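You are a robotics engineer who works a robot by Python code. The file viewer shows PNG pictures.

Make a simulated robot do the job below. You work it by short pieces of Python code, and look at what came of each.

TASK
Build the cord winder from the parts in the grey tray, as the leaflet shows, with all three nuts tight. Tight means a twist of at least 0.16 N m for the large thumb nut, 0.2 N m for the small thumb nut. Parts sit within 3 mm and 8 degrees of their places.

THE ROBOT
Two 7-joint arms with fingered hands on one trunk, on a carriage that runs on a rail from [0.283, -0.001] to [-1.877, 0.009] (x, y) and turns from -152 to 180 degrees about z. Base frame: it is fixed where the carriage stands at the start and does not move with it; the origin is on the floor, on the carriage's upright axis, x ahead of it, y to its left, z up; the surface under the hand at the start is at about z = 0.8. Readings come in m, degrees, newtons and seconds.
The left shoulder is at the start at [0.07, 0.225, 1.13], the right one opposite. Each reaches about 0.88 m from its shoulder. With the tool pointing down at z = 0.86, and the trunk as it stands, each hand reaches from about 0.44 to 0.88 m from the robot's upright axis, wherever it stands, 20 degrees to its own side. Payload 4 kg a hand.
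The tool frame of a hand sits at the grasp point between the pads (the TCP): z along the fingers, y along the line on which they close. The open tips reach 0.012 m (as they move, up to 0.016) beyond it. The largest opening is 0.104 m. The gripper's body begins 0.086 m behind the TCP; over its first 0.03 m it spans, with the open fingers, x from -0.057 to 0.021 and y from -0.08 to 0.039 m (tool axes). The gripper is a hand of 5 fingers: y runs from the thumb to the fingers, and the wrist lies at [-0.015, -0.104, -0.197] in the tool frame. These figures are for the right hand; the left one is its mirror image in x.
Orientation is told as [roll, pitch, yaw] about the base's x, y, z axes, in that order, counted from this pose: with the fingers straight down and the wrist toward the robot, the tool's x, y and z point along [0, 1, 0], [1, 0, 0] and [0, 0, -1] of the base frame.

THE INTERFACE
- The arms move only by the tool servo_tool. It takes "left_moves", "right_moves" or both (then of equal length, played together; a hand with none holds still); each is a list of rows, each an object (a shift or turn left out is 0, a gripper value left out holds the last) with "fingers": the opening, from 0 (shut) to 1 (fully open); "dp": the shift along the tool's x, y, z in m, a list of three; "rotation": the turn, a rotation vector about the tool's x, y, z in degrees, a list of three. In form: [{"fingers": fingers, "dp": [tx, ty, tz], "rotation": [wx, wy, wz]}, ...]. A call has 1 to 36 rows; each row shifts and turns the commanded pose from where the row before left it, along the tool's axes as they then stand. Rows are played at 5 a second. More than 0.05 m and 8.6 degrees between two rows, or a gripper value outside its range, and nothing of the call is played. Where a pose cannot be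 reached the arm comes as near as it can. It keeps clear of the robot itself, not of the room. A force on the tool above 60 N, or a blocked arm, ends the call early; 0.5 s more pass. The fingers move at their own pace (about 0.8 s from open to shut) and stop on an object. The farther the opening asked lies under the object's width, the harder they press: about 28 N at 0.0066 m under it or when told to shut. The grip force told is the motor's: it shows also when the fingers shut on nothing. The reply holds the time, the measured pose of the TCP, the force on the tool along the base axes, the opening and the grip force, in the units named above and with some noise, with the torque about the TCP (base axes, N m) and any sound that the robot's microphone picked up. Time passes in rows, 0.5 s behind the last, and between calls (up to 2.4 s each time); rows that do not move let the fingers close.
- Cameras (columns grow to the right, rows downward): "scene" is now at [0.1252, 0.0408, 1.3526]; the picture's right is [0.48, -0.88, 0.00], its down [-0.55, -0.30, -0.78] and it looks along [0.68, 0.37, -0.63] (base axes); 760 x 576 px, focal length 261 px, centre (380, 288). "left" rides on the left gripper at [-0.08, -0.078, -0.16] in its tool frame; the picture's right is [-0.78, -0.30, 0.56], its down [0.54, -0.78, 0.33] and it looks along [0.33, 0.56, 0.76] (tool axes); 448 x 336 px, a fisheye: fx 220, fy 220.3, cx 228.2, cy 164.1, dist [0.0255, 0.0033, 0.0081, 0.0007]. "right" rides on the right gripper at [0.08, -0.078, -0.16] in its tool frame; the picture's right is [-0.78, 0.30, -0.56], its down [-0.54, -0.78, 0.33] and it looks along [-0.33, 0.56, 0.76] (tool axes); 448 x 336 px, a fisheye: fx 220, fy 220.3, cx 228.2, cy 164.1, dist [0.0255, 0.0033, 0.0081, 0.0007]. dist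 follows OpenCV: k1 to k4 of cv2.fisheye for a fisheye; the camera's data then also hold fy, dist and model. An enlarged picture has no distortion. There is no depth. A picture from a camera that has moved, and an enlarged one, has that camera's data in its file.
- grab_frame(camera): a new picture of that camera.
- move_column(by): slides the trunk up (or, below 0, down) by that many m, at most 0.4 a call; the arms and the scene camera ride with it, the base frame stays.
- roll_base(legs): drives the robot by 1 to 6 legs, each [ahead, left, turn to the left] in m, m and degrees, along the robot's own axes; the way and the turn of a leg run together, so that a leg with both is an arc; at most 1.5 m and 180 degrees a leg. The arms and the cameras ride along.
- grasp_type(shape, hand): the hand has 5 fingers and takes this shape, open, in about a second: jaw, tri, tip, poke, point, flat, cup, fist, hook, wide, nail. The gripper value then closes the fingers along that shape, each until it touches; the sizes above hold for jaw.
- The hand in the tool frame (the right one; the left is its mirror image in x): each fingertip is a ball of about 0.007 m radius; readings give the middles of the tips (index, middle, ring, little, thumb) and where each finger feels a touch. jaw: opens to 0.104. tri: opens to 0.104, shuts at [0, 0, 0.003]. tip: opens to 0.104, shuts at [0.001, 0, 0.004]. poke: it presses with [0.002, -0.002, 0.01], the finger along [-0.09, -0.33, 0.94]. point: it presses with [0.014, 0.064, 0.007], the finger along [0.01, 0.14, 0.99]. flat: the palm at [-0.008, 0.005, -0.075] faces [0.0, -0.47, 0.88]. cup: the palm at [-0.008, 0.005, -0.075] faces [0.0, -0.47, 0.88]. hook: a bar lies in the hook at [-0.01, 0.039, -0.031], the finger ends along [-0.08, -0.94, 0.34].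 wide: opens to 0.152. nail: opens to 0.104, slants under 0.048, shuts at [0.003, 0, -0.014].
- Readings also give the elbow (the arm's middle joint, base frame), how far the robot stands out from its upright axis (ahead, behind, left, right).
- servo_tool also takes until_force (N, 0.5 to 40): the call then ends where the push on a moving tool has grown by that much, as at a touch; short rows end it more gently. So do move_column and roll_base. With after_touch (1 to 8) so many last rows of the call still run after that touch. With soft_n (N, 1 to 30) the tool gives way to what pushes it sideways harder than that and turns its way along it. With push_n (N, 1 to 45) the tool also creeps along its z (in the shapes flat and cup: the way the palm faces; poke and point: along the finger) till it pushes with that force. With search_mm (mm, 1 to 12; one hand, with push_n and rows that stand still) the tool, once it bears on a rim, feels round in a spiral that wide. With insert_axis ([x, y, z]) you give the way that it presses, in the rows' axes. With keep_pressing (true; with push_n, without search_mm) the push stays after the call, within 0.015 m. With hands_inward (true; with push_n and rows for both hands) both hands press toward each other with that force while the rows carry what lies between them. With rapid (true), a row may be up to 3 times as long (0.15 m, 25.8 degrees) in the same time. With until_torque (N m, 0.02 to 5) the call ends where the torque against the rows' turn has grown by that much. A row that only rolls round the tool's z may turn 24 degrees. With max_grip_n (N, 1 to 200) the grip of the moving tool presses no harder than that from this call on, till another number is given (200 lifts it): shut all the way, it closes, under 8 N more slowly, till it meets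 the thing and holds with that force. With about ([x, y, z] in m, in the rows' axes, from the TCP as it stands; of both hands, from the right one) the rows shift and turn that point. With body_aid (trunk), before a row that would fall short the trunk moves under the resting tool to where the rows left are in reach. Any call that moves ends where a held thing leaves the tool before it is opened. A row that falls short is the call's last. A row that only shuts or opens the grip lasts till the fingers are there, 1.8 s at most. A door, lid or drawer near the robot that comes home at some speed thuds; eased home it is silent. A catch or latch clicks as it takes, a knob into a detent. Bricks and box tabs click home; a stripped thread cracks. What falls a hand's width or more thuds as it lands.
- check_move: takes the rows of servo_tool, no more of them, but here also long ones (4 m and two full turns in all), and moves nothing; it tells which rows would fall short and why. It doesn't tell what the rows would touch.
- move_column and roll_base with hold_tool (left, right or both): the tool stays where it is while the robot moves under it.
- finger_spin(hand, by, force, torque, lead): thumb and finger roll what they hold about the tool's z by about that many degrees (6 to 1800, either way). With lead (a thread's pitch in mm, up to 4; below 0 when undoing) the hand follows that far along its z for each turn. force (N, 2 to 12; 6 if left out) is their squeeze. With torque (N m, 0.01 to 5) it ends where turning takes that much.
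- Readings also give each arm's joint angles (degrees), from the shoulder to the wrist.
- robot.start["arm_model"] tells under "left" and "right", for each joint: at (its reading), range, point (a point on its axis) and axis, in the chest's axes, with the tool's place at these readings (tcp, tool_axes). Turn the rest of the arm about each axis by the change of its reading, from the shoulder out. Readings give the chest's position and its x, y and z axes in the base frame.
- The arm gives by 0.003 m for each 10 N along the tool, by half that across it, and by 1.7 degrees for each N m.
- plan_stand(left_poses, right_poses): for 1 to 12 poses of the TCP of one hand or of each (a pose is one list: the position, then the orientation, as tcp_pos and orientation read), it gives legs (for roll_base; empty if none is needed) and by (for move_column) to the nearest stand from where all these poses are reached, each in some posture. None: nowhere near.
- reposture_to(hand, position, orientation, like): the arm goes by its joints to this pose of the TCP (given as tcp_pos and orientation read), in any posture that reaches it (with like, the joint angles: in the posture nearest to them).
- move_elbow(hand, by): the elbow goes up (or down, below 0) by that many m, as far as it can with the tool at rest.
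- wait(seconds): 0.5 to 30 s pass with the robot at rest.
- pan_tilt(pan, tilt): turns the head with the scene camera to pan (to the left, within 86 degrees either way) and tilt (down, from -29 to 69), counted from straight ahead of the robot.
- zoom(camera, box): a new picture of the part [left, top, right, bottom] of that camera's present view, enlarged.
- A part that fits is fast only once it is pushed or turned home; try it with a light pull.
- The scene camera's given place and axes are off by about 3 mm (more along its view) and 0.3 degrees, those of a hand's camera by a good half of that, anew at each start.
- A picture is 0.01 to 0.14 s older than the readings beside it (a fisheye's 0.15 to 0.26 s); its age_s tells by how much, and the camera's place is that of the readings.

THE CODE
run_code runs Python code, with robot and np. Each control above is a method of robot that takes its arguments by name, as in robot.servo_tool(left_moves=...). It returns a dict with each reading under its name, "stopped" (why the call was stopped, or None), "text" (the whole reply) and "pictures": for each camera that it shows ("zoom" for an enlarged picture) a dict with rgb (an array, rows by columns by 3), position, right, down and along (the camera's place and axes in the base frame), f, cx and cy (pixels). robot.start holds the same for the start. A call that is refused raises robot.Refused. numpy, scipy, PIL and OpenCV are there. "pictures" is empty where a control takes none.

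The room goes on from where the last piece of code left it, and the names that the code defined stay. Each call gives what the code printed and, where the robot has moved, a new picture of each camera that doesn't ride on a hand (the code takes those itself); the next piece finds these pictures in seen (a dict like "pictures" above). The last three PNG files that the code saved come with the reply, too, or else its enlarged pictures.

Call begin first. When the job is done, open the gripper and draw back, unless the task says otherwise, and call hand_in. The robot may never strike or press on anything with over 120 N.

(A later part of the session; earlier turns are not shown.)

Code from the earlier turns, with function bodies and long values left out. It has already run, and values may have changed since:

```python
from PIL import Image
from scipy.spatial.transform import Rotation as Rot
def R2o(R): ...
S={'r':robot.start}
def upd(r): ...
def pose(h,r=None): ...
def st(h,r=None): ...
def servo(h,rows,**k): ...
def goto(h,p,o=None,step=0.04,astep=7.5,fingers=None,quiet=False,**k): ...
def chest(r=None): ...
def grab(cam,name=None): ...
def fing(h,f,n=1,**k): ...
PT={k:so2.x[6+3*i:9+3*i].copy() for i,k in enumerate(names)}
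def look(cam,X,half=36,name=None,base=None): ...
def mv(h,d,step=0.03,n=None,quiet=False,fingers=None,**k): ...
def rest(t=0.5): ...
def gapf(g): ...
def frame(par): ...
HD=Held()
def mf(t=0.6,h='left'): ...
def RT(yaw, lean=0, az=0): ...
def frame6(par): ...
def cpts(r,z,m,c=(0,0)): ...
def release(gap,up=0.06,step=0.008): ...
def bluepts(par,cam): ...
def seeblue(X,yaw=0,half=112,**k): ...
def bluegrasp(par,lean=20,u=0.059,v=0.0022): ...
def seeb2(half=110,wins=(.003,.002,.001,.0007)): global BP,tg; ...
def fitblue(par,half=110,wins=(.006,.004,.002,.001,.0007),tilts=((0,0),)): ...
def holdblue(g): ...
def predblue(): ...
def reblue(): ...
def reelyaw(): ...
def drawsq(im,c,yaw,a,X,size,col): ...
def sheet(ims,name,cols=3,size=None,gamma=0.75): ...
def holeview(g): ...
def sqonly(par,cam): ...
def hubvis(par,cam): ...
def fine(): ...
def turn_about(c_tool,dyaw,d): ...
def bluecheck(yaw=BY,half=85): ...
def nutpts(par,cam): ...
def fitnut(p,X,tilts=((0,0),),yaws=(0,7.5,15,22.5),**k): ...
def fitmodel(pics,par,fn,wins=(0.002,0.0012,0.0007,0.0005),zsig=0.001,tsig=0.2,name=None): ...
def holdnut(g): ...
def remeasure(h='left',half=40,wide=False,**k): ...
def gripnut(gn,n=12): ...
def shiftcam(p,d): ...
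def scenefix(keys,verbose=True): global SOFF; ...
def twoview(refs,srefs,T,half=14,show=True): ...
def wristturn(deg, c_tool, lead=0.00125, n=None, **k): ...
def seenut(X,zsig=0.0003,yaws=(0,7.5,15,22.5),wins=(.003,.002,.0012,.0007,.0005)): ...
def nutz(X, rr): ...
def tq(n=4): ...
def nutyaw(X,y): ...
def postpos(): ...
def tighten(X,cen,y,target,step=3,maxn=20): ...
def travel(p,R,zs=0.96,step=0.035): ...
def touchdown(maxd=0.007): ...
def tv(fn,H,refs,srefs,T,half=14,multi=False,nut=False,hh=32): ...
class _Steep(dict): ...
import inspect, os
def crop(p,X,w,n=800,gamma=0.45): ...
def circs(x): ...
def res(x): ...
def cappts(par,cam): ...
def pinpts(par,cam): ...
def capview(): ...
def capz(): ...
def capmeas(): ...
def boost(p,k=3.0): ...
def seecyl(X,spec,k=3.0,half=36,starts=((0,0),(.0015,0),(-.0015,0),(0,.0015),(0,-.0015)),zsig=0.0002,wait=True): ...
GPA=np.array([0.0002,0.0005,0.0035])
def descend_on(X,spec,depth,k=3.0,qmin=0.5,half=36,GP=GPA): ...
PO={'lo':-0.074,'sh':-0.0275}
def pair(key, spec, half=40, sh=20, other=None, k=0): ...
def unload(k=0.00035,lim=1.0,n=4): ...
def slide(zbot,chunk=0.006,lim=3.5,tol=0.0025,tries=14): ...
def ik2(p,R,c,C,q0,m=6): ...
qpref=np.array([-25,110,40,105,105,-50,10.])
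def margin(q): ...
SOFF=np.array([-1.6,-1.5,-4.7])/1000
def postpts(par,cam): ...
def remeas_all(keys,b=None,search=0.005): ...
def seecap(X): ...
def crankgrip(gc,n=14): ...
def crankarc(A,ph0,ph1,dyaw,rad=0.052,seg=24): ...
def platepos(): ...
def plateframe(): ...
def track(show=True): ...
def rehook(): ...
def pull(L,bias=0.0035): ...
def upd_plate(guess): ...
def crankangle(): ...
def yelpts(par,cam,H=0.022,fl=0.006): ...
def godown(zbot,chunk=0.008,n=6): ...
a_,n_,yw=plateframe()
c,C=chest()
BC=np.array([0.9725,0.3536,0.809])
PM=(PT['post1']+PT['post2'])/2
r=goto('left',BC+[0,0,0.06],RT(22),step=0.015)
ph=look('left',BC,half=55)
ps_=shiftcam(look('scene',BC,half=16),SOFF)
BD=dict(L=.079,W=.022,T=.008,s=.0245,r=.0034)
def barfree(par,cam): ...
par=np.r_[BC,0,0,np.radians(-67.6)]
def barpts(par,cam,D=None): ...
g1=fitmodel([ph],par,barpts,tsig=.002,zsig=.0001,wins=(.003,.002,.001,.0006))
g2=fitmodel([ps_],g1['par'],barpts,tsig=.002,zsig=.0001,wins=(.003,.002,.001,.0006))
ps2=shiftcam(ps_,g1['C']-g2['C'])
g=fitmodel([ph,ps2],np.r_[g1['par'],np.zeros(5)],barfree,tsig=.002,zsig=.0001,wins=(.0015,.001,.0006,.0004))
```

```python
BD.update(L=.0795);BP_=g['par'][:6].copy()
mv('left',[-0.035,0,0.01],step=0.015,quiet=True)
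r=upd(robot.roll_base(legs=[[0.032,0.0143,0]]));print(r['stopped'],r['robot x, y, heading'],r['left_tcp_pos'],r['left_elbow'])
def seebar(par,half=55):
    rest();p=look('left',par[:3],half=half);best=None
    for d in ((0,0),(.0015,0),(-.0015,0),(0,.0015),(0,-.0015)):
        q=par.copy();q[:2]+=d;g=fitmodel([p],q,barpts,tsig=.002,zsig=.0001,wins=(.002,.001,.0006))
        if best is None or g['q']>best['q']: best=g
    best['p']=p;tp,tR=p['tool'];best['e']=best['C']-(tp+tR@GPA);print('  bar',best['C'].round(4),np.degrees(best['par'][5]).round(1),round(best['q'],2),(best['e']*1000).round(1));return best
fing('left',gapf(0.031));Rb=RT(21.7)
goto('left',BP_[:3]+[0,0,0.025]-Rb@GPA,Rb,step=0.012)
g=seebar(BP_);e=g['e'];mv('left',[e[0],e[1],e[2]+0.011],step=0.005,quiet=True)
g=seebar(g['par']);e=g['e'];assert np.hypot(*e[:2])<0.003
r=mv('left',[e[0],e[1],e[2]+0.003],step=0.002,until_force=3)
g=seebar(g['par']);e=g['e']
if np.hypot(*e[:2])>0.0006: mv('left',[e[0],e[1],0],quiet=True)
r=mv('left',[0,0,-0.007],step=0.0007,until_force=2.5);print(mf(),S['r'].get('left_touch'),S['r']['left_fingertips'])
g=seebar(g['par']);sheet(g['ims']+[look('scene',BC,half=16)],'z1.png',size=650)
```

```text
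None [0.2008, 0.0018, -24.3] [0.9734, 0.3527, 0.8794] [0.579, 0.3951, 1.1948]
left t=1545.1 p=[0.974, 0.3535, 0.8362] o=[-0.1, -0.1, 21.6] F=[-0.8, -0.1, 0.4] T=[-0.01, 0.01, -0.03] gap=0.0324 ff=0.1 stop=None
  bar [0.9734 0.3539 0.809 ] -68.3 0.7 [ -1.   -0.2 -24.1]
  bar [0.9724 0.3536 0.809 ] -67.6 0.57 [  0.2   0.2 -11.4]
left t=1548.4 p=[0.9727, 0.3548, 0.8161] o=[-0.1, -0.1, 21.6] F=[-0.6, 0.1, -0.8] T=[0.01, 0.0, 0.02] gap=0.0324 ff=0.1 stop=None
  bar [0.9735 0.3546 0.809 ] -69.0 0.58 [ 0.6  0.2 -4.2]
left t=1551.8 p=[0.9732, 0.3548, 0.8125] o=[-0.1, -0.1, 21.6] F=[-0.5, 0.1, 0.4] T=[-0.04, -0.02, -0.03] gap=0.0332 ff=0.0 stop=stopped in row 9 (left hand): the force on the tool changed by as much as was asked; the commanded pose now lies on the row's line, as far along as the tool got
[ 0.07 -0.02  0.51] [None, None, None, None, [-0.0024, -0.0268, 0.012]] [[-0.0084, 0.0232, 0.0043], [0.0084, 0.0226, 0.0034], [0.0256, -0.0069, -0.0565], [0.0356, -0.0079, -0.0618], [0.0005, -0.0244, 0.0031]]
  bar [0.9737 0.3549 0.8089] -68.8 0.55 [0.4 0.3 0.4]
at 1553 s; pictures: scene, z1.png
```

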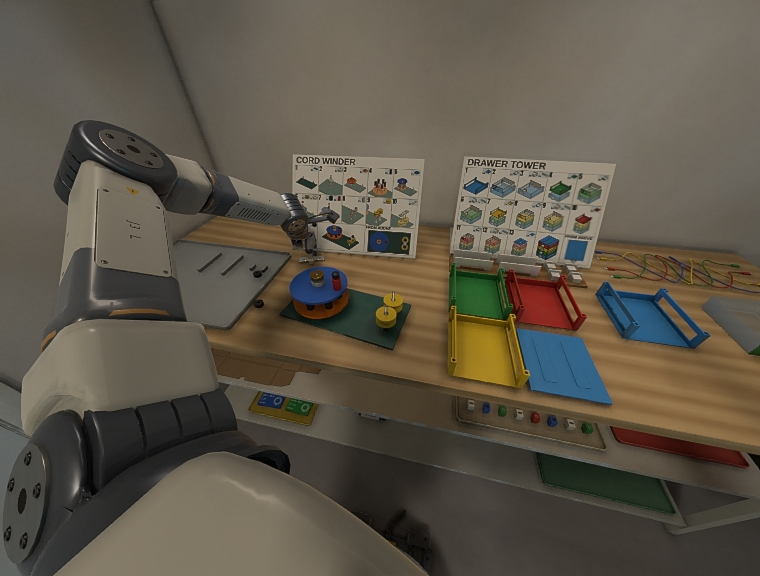

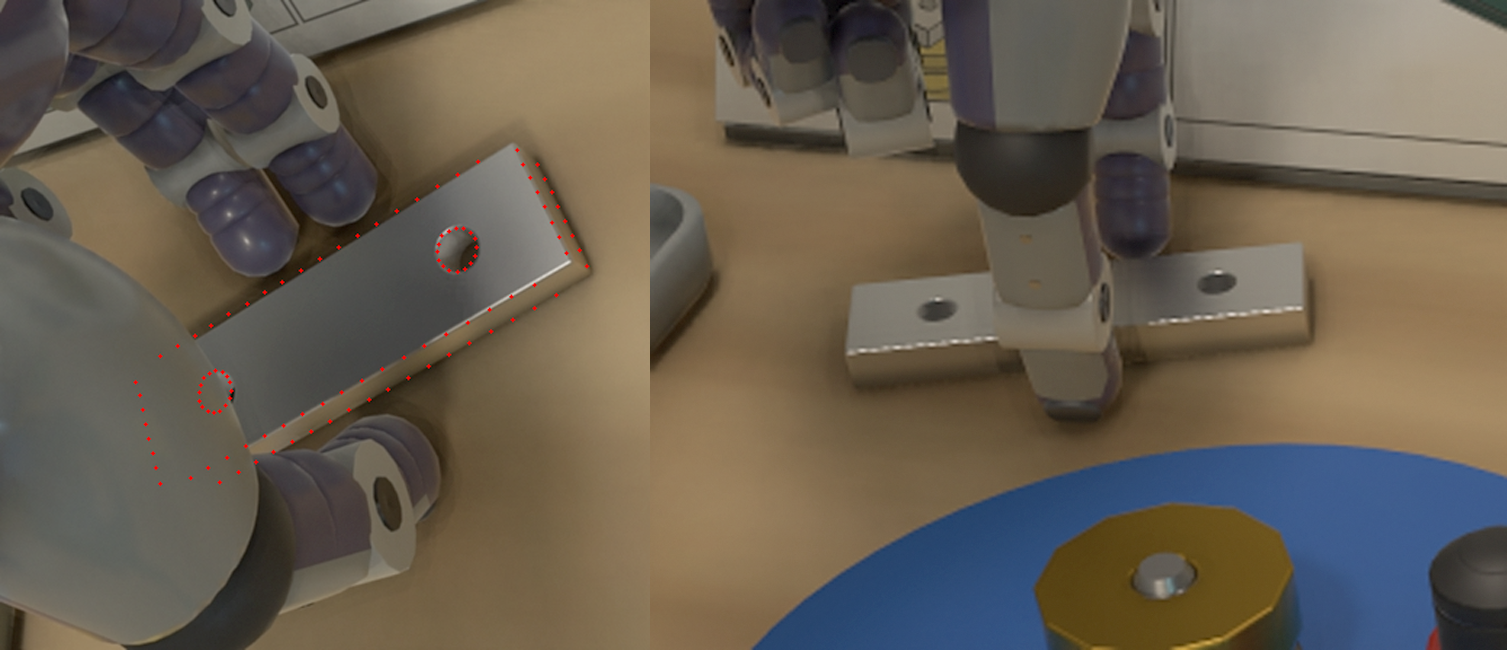

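```python
r=fing('left',0,max_grip_n=10);r=rest(1.2);print(r['left_finger_gap'],r['left_finger_force'],r.get('left_touch'),r['left_mean force'],r['left_fingertips'])
r=mv('left',[0,0,0.007],step=0.002);r=rest(1.0);print(r['left_finger_gap'],r['left_finger_force'],r.get('left_touch'),r['left_mean force'])
ph=look('left',BC,half=55);sheet([ph,look('scene',BC,half=16)],'z1.png',size=650)
```

```text
0.0182 10.1 [[-0.0078, 0.0107, 0.0045], [0.0093, 0.0107, 0.005], None, None, [0.0002, -0.0114, 0.0047]] [0.05, -0.34, 1.37] [[-0.0077, 0.0162, 0.0036], [0.0085, 0.0161, 0.0039], [0.0253, -0.005, -0.065], [0.0377, -0.0049, -0.07], [0.0002, -0.0154, 0.0026]]
left t=1556.9 p=[0.9727, 0.3538, 0.8183] o=[-0.1, -0.1, 21.6] F=[-0.2, 0.2, 0.2] T=[0.0, 0.01, -0.01] gap=0.0152 ff=9.8 stop=None
0.0151 10.1 [[-0.0089, 0.0071, 0.0043], [0.0078, 0.0068, 0.004], None, None, [0.004, -0.0124, 0.0101]] [-0.07, -0.1, 0.0]
at 1558 s; pictures: scene, z1.png
```

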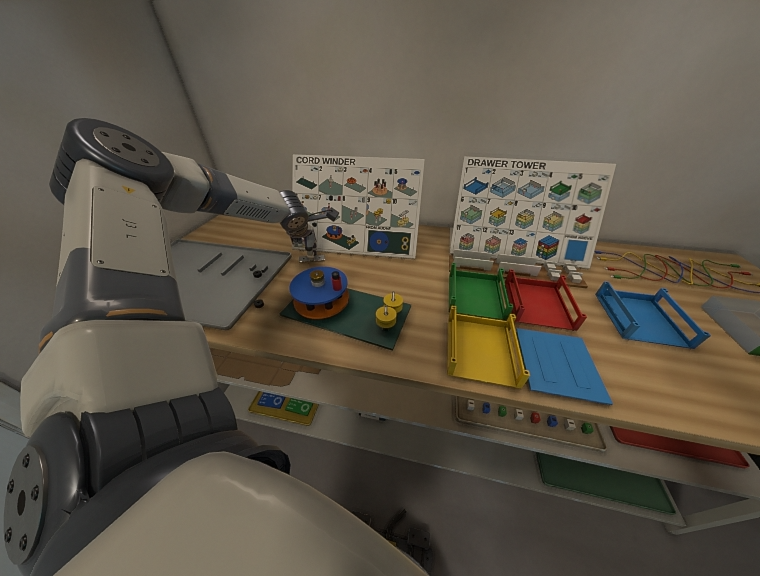

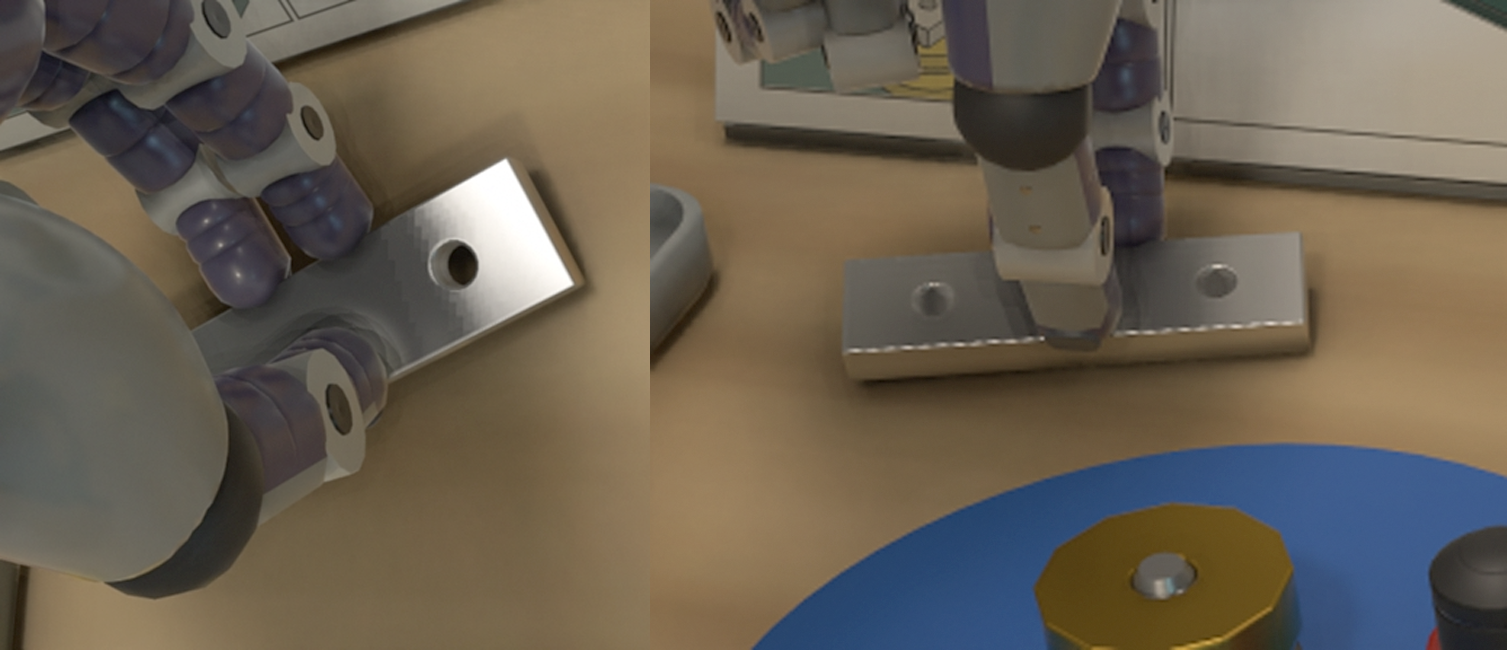

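```python
r=mv('left',[0,0,-0.005],step=0.001,until_force=2.5);print(mf())
r=fing('left',gapf(0.033));print(mf(),S['r'].get('left_touch'))
mv('left',[0,0,0.04],step=0.008)
g=seebar(BP_);BP_=g['par'].copy()
r=upd(robot.grasp_type(shape='nail',hand='left'));rest(1.0)
r=fing('left',gapf(0.034));r=rest(0.8);print(r['left_finger_gap'],r['left_fingertips'],r['left_tcp_pos'])
tp,tR=pose('left');sheet([look('left',tp+[0,0,0.01],half=45),look('scene',tp+[0,0,0.01],half=20)],'z1.png',size=650)
sheet([np.asarray(Image.open('z_nail.png').convert('RGB'))],'z2.png',gamma=1)
```

```text
left t=1559.5 p=[0.9711, 0.3533, 0.8182] o=[-0.1, -0.1, 21.6] F=[0.0, 1.1, 0.1] T=[0.01, 0.02, -0.01] gap=0.015 ff=9.6 stop=stopped in row 5 (left hand): the force on the tool changed by as much as was asked; the commanded pose now lies on the row's line, as far along as the tool got
[-0.11 -0.06  0.34]
[-0.07  0.31  0.26] None
left t=1563.7 p=[0.9716, 0.3532, 0.8573] o=[-0.1, -0.1, 21.6] F=[0.0, -0.7, -0.2] T=[-0.01, 0.0, 0.0] gap=0.0327 ff=0.1 stop=None
  bar [0.9735 0.3536 0.809 ] -68.7 0.53 [  0.9  -0.4 -45. ]
0.0342 [[-0.0018, 0.0244, -0.014], [0.0095, -0.0039, -0.0474], [0.0248, -0.0061, -0.0548], [0.0358, -0.0085, -0.0619], [-0.0015, -0.0257, -0.0149]] [0.9719, 0.3531, 0.8574]
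at 1569 s; pictures: scene, z1.png, z2.png
```

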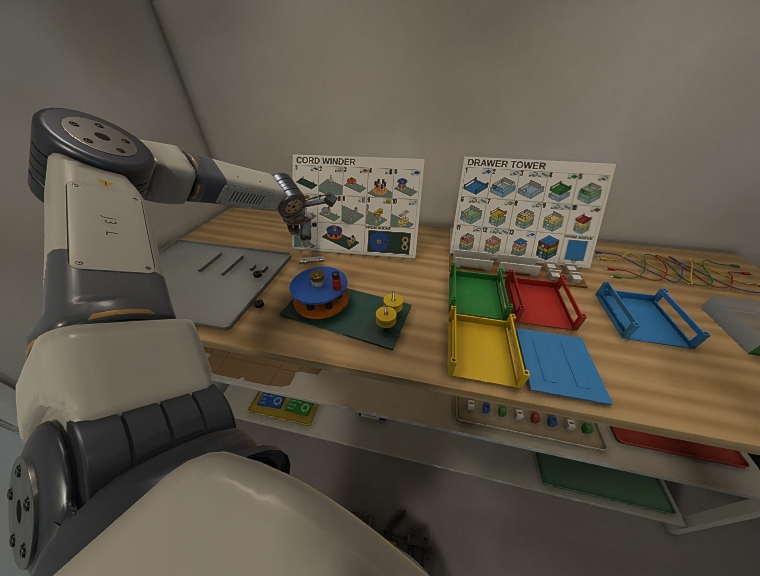

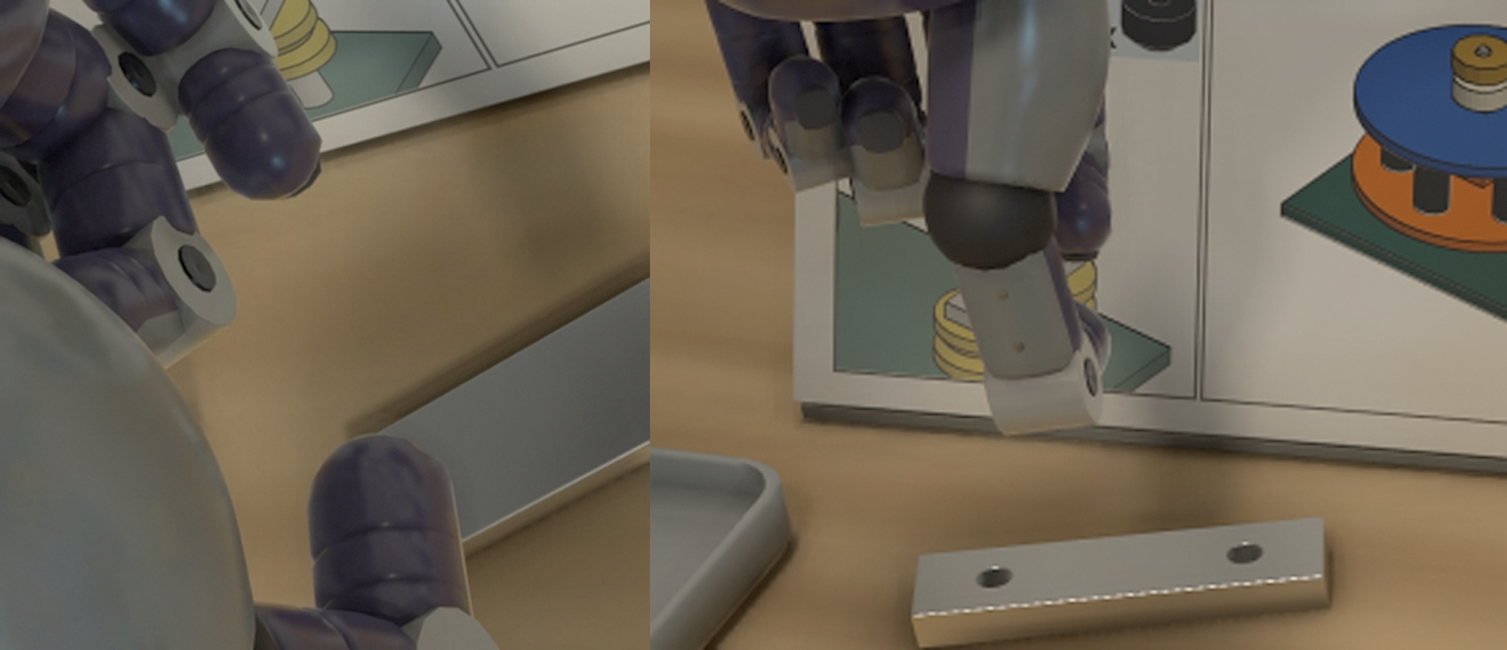

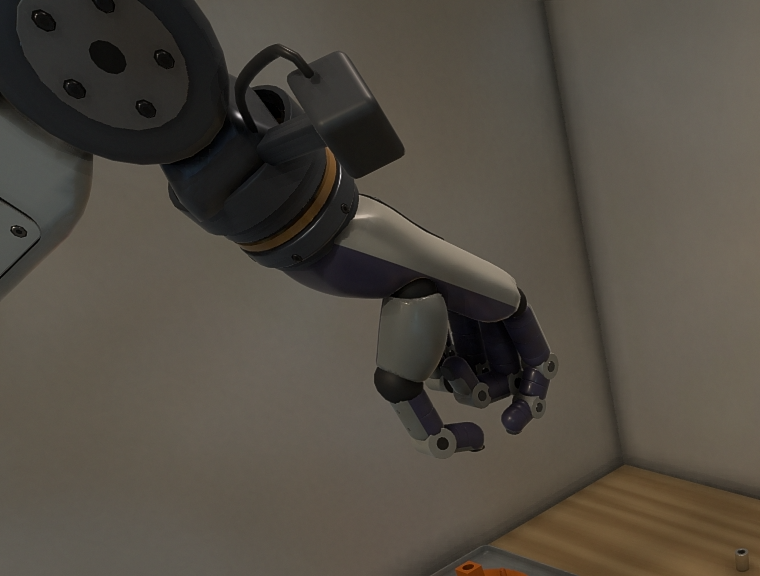

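```python
GPN=np.array([-0.0022,-0.0006,-0.0145])
def barerr(g): tp,tR=g['p']['tool'];return g['C']-(tp+tR@GPN)
g=seebar(BP_);e=barerr(g);print(e*1000)
mv('left',[e[0],e[1],e[2]+0.020],step=0.01,quiet=True)
g=seebar(g['par']);e=barerr(g);print(e*1000);assert np.hypot(*e[:2])<0.003
r=mv('left',[e[0],e[1],e[2]+0.005],step=0.002,until_force=3)
g=seebar(g['par']);e=barerr(g);print(e*1000)
if 0.0006<np.hypot(*e[:2])<0.003 and not r['stopped']: mv('left',[e[0],e[1],0],quiet=True)
r=mv('left',[0,0,-0.009],step=0.0007,until_force=3);print(mf(),S['r'].get('left_touch'),S['r']['left_fingertips'])
g=seebar(g['par']);print(barerr(g)*1000);sheet(g['ims']+[look('scene',BC,half=16)],'z1.png',size=650)
```

```text
bar [0.9735 0.3538 0.809 ] -68.8 0.6 [  0.9  -0.2 -44.9]
[  1.06353807   2.39756758 -62.93609474]
  bar [0.9726 0.3532 0.809 ] -68.4 0.56 [-0.7 -3.1 -1.3]
[ -0.50127542  -0.52110323 -19.26339058]
left t=1573.2 p=[0.9713, 0.356, 0.8009] o=[-0.1, -0.1, 21.6] F=[-0.8, -0.8, -0.2] T=[-0.01, -0.04, 0.02] gap=0.0342 ff=0.0 stop=None
  bar [0.9706 0.3522 0.809 ] -69.2 0.6 [-1.7 -4.1 11.6]
[-1.46390939 -1.50029307 -6.36878307]
left t=1577.5 p=[0.9712, 0.3543, 0.794] o=[-0.1, -0.1, 21.6] F=[-0.5, 0.5, 0.7] T=[0.01, -0.03, -0.04] gap=0.0343 ff=0.1 stop=stopped in row 13 (left hand): the force on the tool changed by as much as was asked; the commanded pose now lies on the row's line, as far along as the tool got
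[0.22 0.08 1.44] [[-0.0055, 0.0205, -0.0064], None, None, None, None] [[-0.0018, 0.0242, -0.0129], [0.0095, -0.0039, -0.0474], [0.0248, -0.0061, -0.0548], [0.0358, -0.0085, -0.0619], [-0.0015, -0.0257, -0.0149]]
  bar [0.9709 0.3525 0.809 ] -69.2 0.59 [-0.9 -2.6 18.5]
[-0.68908877  0.05344101  0.51173411]
at 1579 s; pictures: scene, z1.png
```

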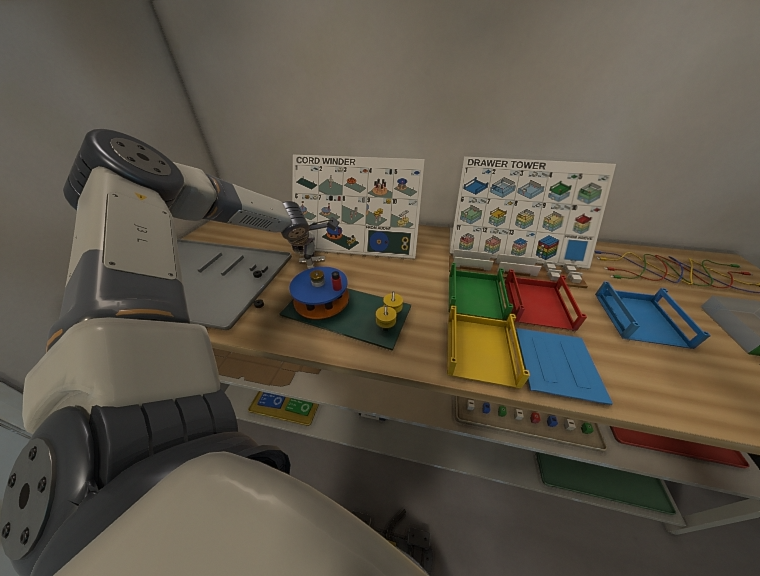

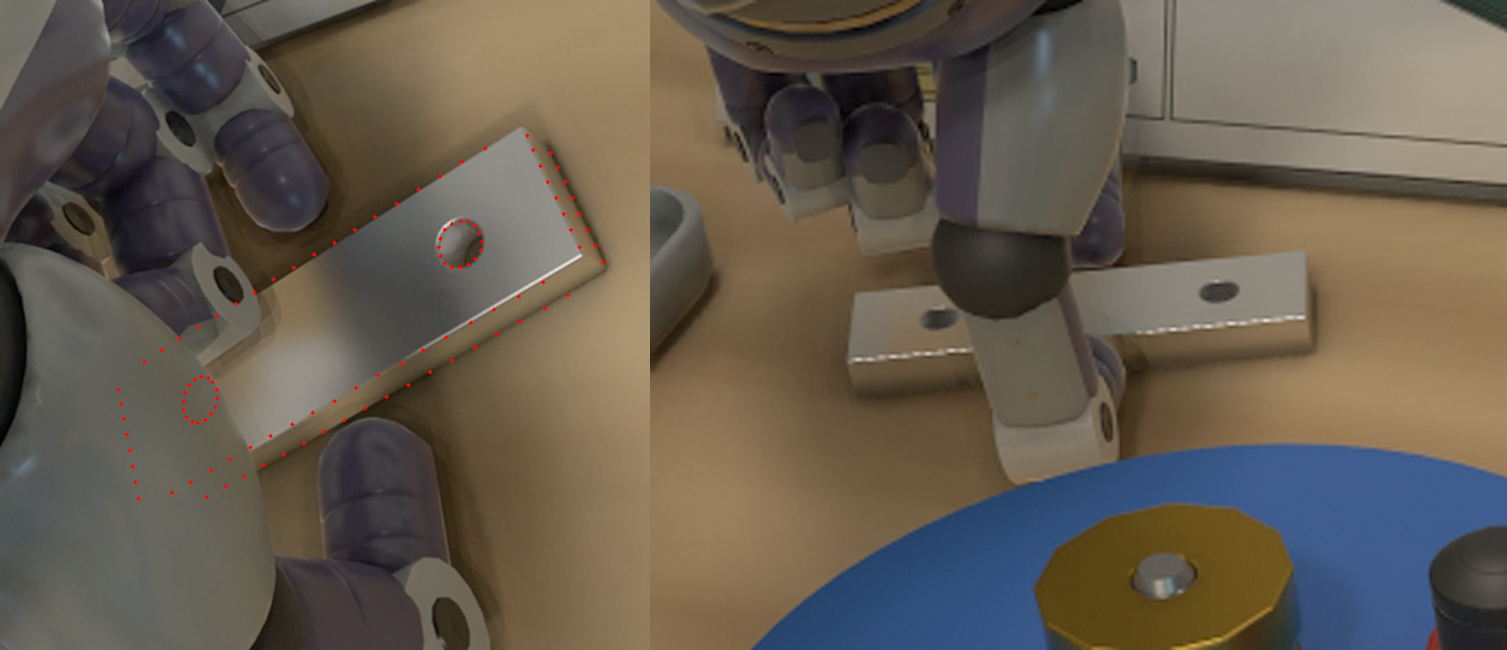

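```python
r=servo('left',[{}]*3,push_n=3);print(st('left'),r.get('left_touch'))
r=servo('left',[{'fingers':0.0}],push_n=3,max_grip_n=7);r=rest(1.0);print(st('left'),r.get('left_touch'),r['left_mean force'],r['left_fingertips'])
r=mv('left',[0,0,0.008],step=0.002);r=rest(1.0);print(r['left_finger_gap'],r['left_finger_force'],r.get('left_touch'),r['left_mean force'])
ph=look('left',BC,half=55);sheet([ph,look('scene',BC,half=16)],'z1.png',size=650)
```

```text
left t=1579.5 p=[0.9713, 0.3541, 0.794] o=[-0.3, -0.4, 21.6] F=[-0.2, 0.3, 4.5] T=[0.02, -0.12, 0.01] gap=0.0341 ff=0.0 stop=None [[-0.005, 0.0201, -0.0058], None, None, None, None]
left t=1582.0 p=[0.971, 0.3541, 0.7915] o=[-0.2, -0.3, 21.7] F=[-1.0, 0.0, 3.0] T=[0.0, 0.0, 0.02] gap=0.0179 ff=6.7 stop=None [[-0.0006, 0.0111, -0.0105], None, None, None, [-0.0009, -0.0128, -0.0122]] [-0.65, 0.42, 2.62] [[-0.0028, 0.0154, -0.0137], [0.0091, -0.0021, -0.0588], [0.0251, -0.0055, -0.0643], [0.0375, -0.0059, -0.0704], [-0.0031, -0.0167, -0.0149]]
left t=1583.3 p=[0.972, 0.3533, 0.7984] o=[-0.2, -0.2, 21.7] F=[-0.2, 0.3, -0.2] T=[0.0, 0.0, 0.01] gap=0.0176 ff=6.6 stop=None
0.0176 6.9 [[-0.0013, 0.0111, -0.0116], None, None, None, [-0.0005, -0.0112, -0.0114]] [-0.05, 0.02, -0.33]
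at 1584 s; pictures: scene, z1.png
```

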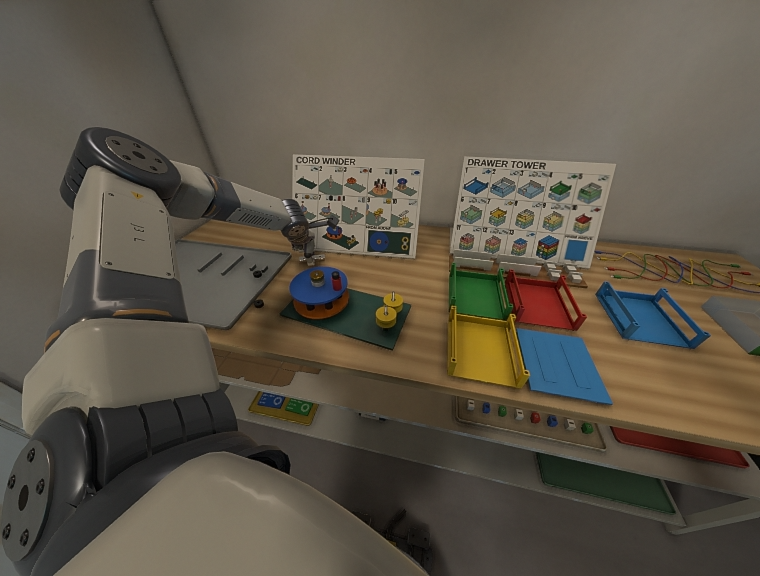

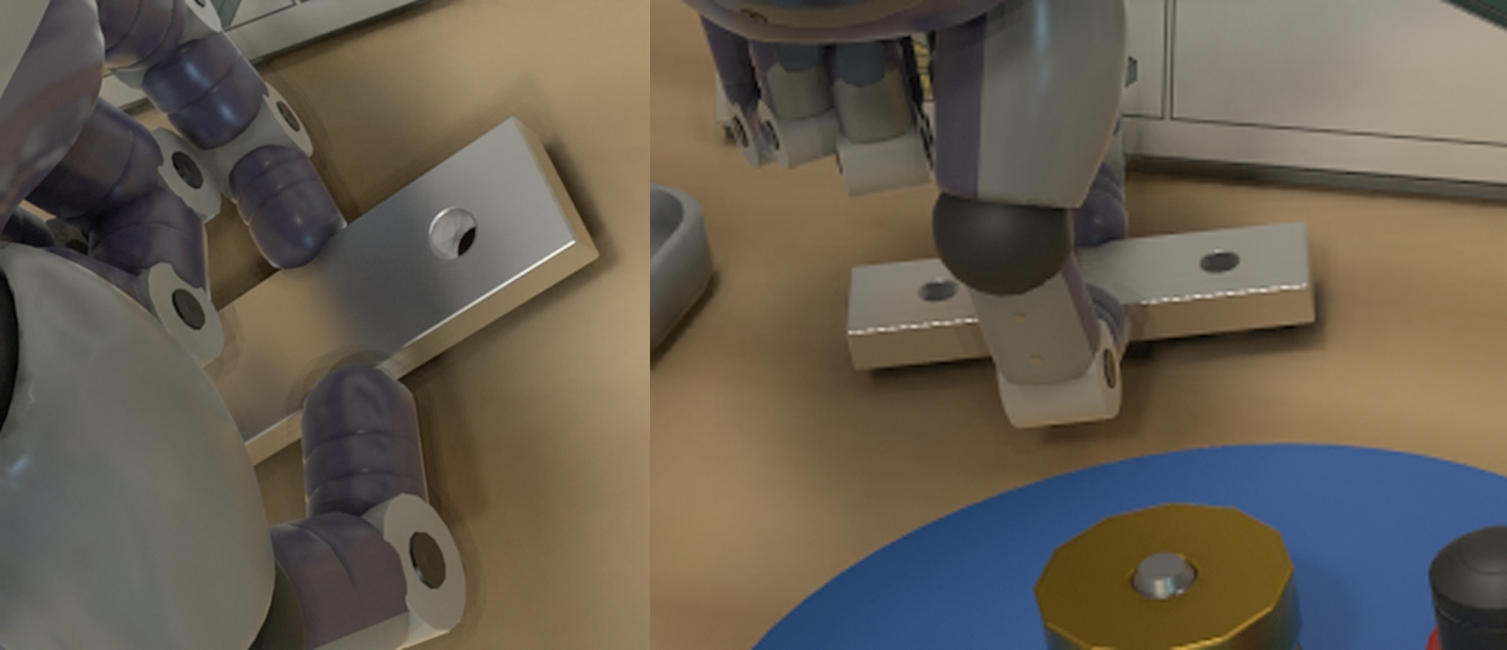

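```python
def holdbar(g,p):
    tp,tR=p['tool'];HD.top=tR.T@(g['C']-tp);HD.R=tR.T@frame6(g['par']);HD.ax=HD.R[:,2];HD.bot=HD.top-HD.ax*BD['T']
    print('  bar in tool',(HD.top*1000).round(1),'tilt',g['tilt'].round(1),'yaw',np.degrees(g['par'][5]).round(1),'q',round(g['q'],2))
def barpar(tp,tR):
    Rw=tR@HD.R;ax=Rw[:,2];t=np.array([-ax[1],ax[0]]);Ry=frame(np.r_[0,0,0,t]).T@Rw
    return np.r_[tp+tR@HD.top,t,np.arctan2(Ry[1,0],Ry[0,0])]
def rebar(sshift=None,half=55,zsig=0.001):
    rest();tp,tR=pose('left');p=look('left',tp+tR@HD.top,half=half);tp,tR=p['tool'];par=barpar(tp,tR);pics=[p]
    if sshift is not None: pics.append(shiftcam(look('scene',par[:3],half=22),sshift))
    g=fitmodel(pics,par,barpts,zsig=zsig,tsig=0.1,wins=(.002,.0012,.0007,.0004));holdbar(g,p);g['p']=p;return g
tp,tR=ph['tool'];g=fitmodel([ph],np.r_[0.9712,0.3525,0.815,0,0,np.radians(-69)],barpts,zsig=0.001,tsig=0.05,wins=(.003,.002,.0012,.0007,.0004));holdbar(g,ph)
mv('left',[0,0,0.04],step=0.008);g=rebar();sheet(g['ims'],'z0.png',size=500)
mv('left',[-0.02,0,0.10],step=0.012);r=goto('left',[0.90,0.27,0.975],RT(0),step=0.018,astep=5);print(r['left_elbow'],r.get('left_touch'),r['left_finger_gap'])
r=upd(robot.roll_base(legs=[[-0.032,-0.0143,0]]));print(r['stopped'],r['robot x, y, heading'],r['left_tcp_pos'],r['left_elbow'])
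r=goto('left',[0.80,0.10,0.975],RT(-55),step=0.018,astep=5);print(r['left_elbow'])
def barR(yaw):
    # tool orientation that makes the held bar level with its long axis at that azimuth
    Rw=Rot.from_euler('z',yaw,degrees=True).as_matrix();return Rw@HD.R.T
g=rebar();BYAW=yw+180;R=barR(BYAW);print(R2o(R));sheet(g['ims'],'z1.png',size=500)
```

```text
bar in tool [ -2.4   0.1 -14.5] tilt [-1.6  3.3] yaw -67.4 q 0.63
left t=1586.0 p=[0.9719, 0.3542, 0.8393] o=[-0.2, -0.2, 21.7] F=[-0.2, -0.7, 1.3] T=[0.0, 0.0, -0.04] gap=0.0173 ff=6.9 stop=None
  bar in tool [ -1.8   0.4 -13.8] tilt [-1.1  4.2] yaw -68.6 q 0.6
left t=1588.6 p=[0.9517, 0.3552, 0.9394] o=[-0.2, -0.2, 21.7] F=[0.3, -0.8, 0.3] T=[0.01, 0.0, 0.03] gap=0.0173 ff=7.2 stop=None
left t=1590.3 p=[0.8987, 0.2703, 0.9751] o=[0.2, 0.3, -0.1] F=[0.1, 0.4, -0.3] T=[0.01, -0.02, 0.01] gap=0.0173 ff=6.5 stop=None
[0.5161, 0.438, 1.2097] [[-0.0009, 0.0101, -0.0115], None, None, None, [-0.0016, -0.0103, -0.0119]] 0.0173
None [0.166, 0.0018, -24.2] [0.8663, 0.2707, 0.9745] [0.4837, 0.4373, 1.2079]
left t=1594.7 p=[0.7983, 0.1001, 0.9712] o=[-0.4, -0.1, -55.0] F=[0.8, 0.4, -1.0] T=[-0.02, 0.0, 0.03] gap=0.0179 ff=6.9 stop=None
[0.5243, 0.4193, 1.191]
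  bar in tool [ -1.4  -0.  -13.4] tilt [ 0.5 -0.4] yaw -145.7 q 0.62
[ -1.04441219  -0.43989443 -98.53943493]
at 1595 s; pictures: scene, z0.png, z1.png
```

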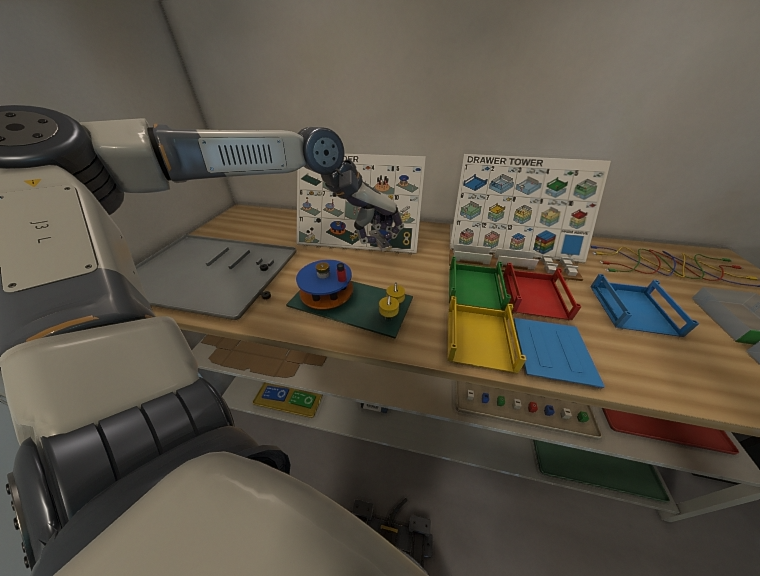

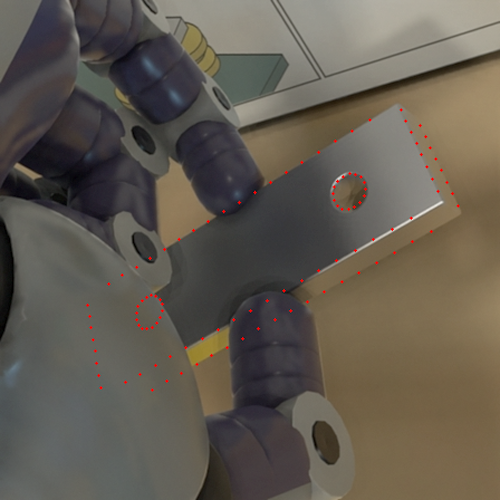

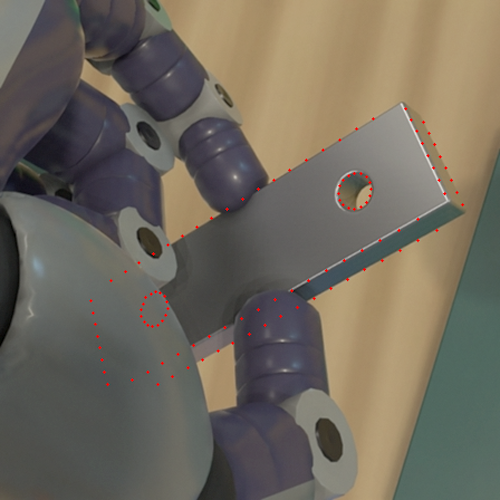

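```python
PM=(PT['post1']+PT['post2'])/2
r=goto('left',PM+[0,0,0.032]-R@HD.bot,R,step=0.015,astep=5);print(r['left_elbow'],r['left_joint angles'])
PO.update(top=True,lo=-0.026)
def rolpts(par,cam):
    R=frame(par);P,T_=cpts(.0228,0,60);return P@R.T+par[:3],T_@R.T
rest();b=grab('left');bs=grab('scene')
ph=look('left',PT['post2']-[0,0,0.02],half=45,base=b);ps_=shiftcam(look('scene',PM-[0,0,0.01],half=22,base=bs),SOFF)
kw=dict(tsig=0.001,zsig=0.0001,wins=(.002,.0012,.0007,.0004))
a=fitmodel([ph],np.r_[PT['post2'],0,0],postpts,**kw);c=fitmodel([ps_],np.r_[a['C'],0,0],postpts,**kw);d=a['C']-c['C'];print('post2',((a['C']-PT['post2'])*1000).round(1),a['q'],'scene shift',(d*1000).round(1),c['q'])
c1=fitmodel([shiftcam(ps_,d)],np.r_[PT['post1']+a['C']-PT['post2'],0,0],postpts,**kw);print('post1 by scene',((c1['C']-PT['post1']-(a['C']-PT['post2']))*1000).round(1),c1['q'])
ra=fitmodel([ph],np.r_[a['C'][:2],0.857,0,0],rolpts,**kw);rs=fitmodel([shiftcam(ps_,d)],np.r_[a['C'][:2],0.857,0,0],rolpts,**kw);print('roller',((ra['C']-a['C'])*1000).round(1),ra['q'],((rs['C']-a['C'])*1000).round(1),rs['q'])
ROFF_H=ra['C']-a['C'];ROFF_S=rs['C']-a['C']
sheet(a['ims']+c['ims'],'z2.png',size=560)
g=rebar(SOFF+d,zsig=0.003);sheet(g['ims'],'z1.png',size=650)
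```

```text
left t=1597.4 p=[0.7558, 0.0611, 0.9129] o=[-1.4, -0.1, -98.4] F=[-0.4, -0.2, -0.1] T=[0.0, 0.01, 0.02] gap=0.0179 ff=7.1 stop=None
[0.5676, 0.3875, 1.163] [-49.3, 117.7, 43.6, 96.3, 140.1, -58.7, -61.1]
post2 [ 1.2 -0.2  0. ] 0.96875 scene shift [0.6 0.1 0. ] 0.9375
post1 by scene [ 0.5  0.  -0. ] 1.0
roller [  0.4  -0.4 -26.4] 0.43333333333333335 [  1.5   0.1 -26.4] 0.7166666666666667
  bar in tool [ -1.7  -0.6 -14.3] tilt [-0.1  0.4] yaw 171.4 q 0.65
at 1598 s; pictures: scene, z2.png, z1.png
```

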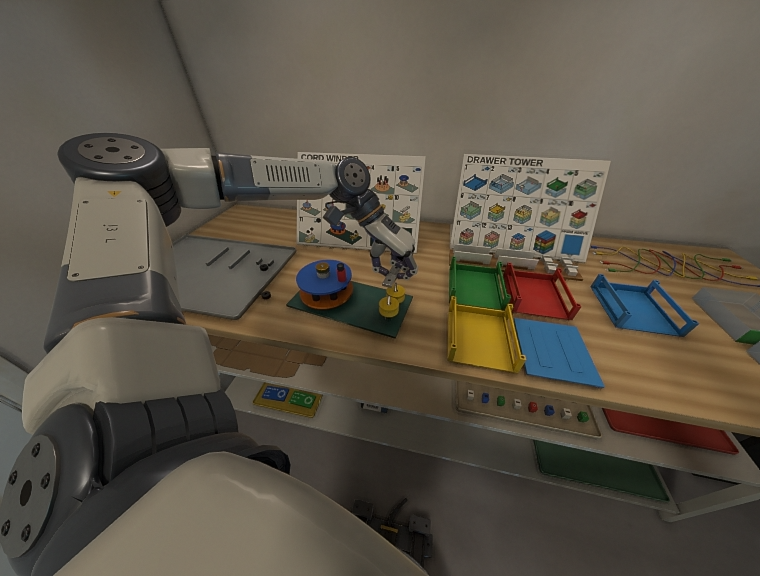

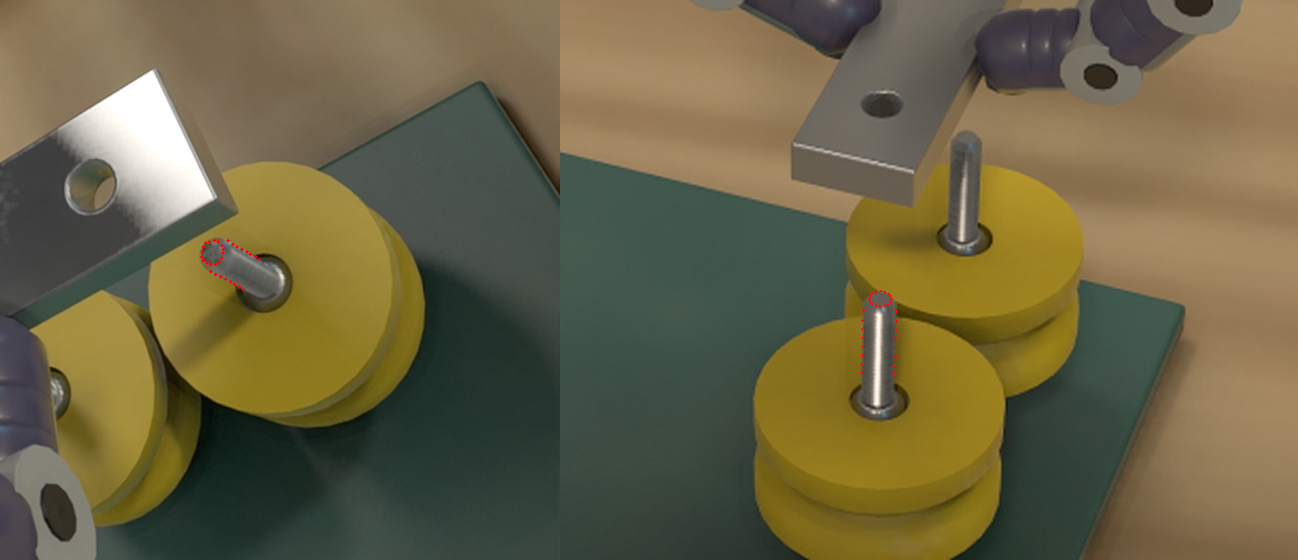

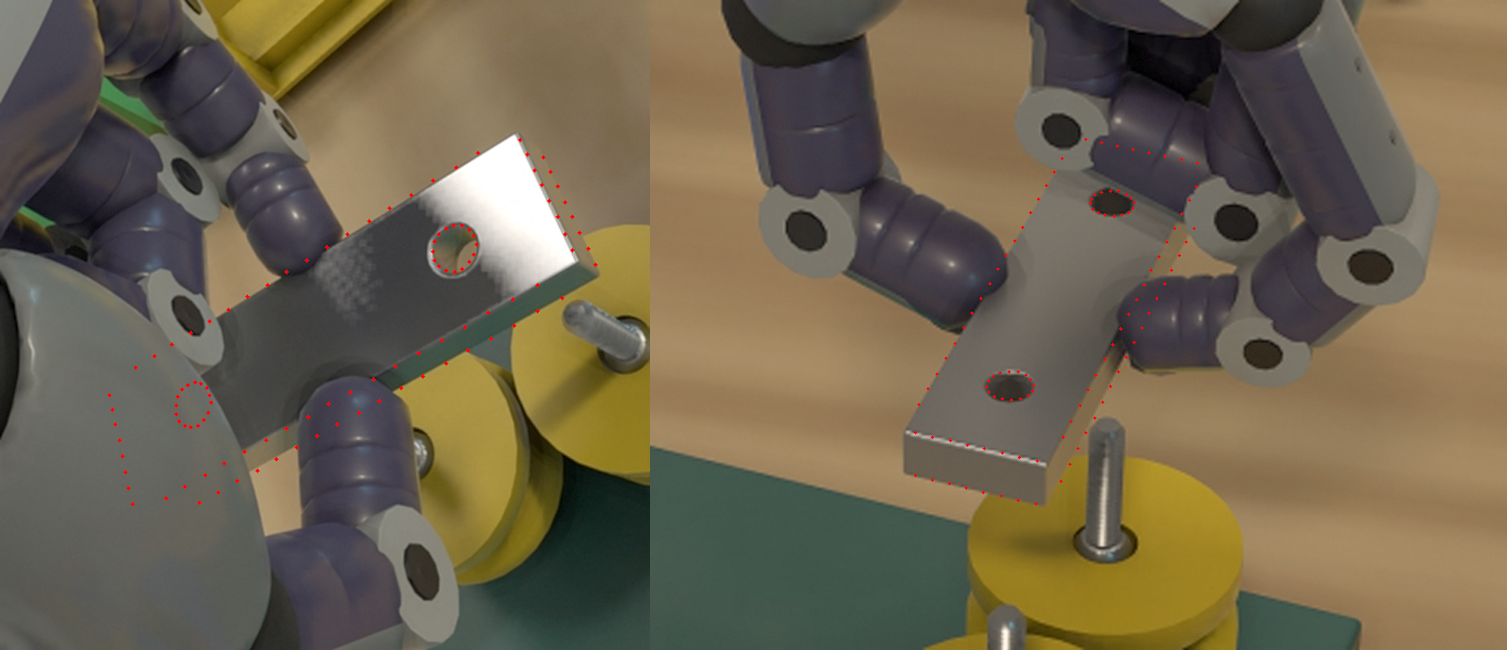

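```python
def prpts(par,cam):
    R=frame(par);v=R.T@(cam-par[:3]);az=np.arctan2(v[1],v[0]);L=[cpts(.0228,-0.025,60)]
    for sg in (-1,1):
        t=az+sg*np.pi/2;z=np.linspace(-.006,-.021,10);L.append((np.c_[np.full(10,.003*np.cos(t)),np.full(10,.003*np.sin(t)),z],np.tile([0,0,1.],(10,1))))
    L.append(cpts(.002,0,16))
    return np.vstack([l[0] for l in L])@R.T+par[:3],np.vstack([l[1] for l in L])@R.T
def barpair():
    rest();b=grab('left');bs=grab('scene')
    ph=look('left',PT['post2']-[0,0,0.02],half=45,base=b);ps_=shiftcam(look('scene',PM-[0,0,0.01],half=22,base=bs),SOFF)
    a=fitmodel([ph],np.r_[PT['post2'],0,0],prpts,**kw);c=fitmodel([ps_],np.r_[a['C'],0,0],prpts,**kw);d=a['C']-c['C'];o=a['C']-PT['post2']
    c1=fitmodel([shiftcam(ps_,d)],np.r_[PT['post1']+o,0,0],postpts,**kw)
    P2=a['C'];P1=c1['C'] if c1['q']>0.6 else PT['post1']+o;u=(P1-P2)/np.linalg.norm(P1-P2);P1=P2+u*0.049
    print(' post2',(o*1000).round(1),round(a['q'],2),round(c['q'],2),'post1',((P1-PT['post1']-o)*1000).round(1),round(c1['q'],2))
    tp,tR=ph['tool'];par=barpar(tp,tR);p1=look('left',par[:3],half=55,base=b);p2=shiftcam(look('scene',par[:3],half=22,base=bs),SOFF+d)
    g=fitmodel([p1,p2],par,barpts,zsig=0.003,tsig=0.1,wins=(.002,.0012,.0007,.0004));holdbar(g,p1);Rw=frame6(g['par'])
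    h2=g['C']+Rw@[BD['s'],0,-BD['T']];h1=g['C']+Rw@[-BD['s'],0,-BD['T']];e1,e2=P1-h1,P2-h2
    dy=np.degrees(np.cross(h1-h2,P1-P2)[2]/0.049**2);print(' far hole',(e1*1000).round(1),'near hole',(e2*1000).round(1),'dyaw',round(dy,2))
    sheet(g['ims'],'z1.png',size=650);sheet(a['ims']+c['ims'],'z2.png',size=450);return (e1+e2)/2,dy,g
e,dy,g=barpair()
def barfix(e,dy,g,dz):
    p0,R=pose('left');c=p0+R@HD.bot;Rn=Rot.from_euler('z',dy,degrees=True).as_matrix()@Rot.from_rotvec([-g['par'][3],-g['par'][4],0]).as_matrix()@R
    return goto('left',c+[e[0],e[1],dz]-Rn@HD.bot,Rn,step=0.006,quiet=True)
barfix(e,dy,g,e[2]+0.004);e,dy,g=barpair()
```

```text
post2 [ 1.2 -0.3  0. ] 0.76 0.79 post1 [ 0.3  0.2 -0. ] 1.0
  bar in tool [ -1.6  -0.6 -14.1] tilt [0.  0.2] yaw 171.5 q 0.67
 far hole [  0.2  -1.1 -36.3] near hole [  0.3  -0.6 -36.5] dyaw -0.57
 post2 [-0.2  1.6  0. ] 0.52 0.57 post1 [ 0.3 -0.   0. ] 0.38
  bar in tool [ -4.1  -1.6 -15.7] tilt [ 1.6 -0.5] yaw 170.9 q 0.58
 far hole [ 1.2  0.3 -5.3] near hole [ 1.2  0.5 -5.1] dyaw -0.23
at 1601 s; pictures: scene, z1.png, z2.png
```

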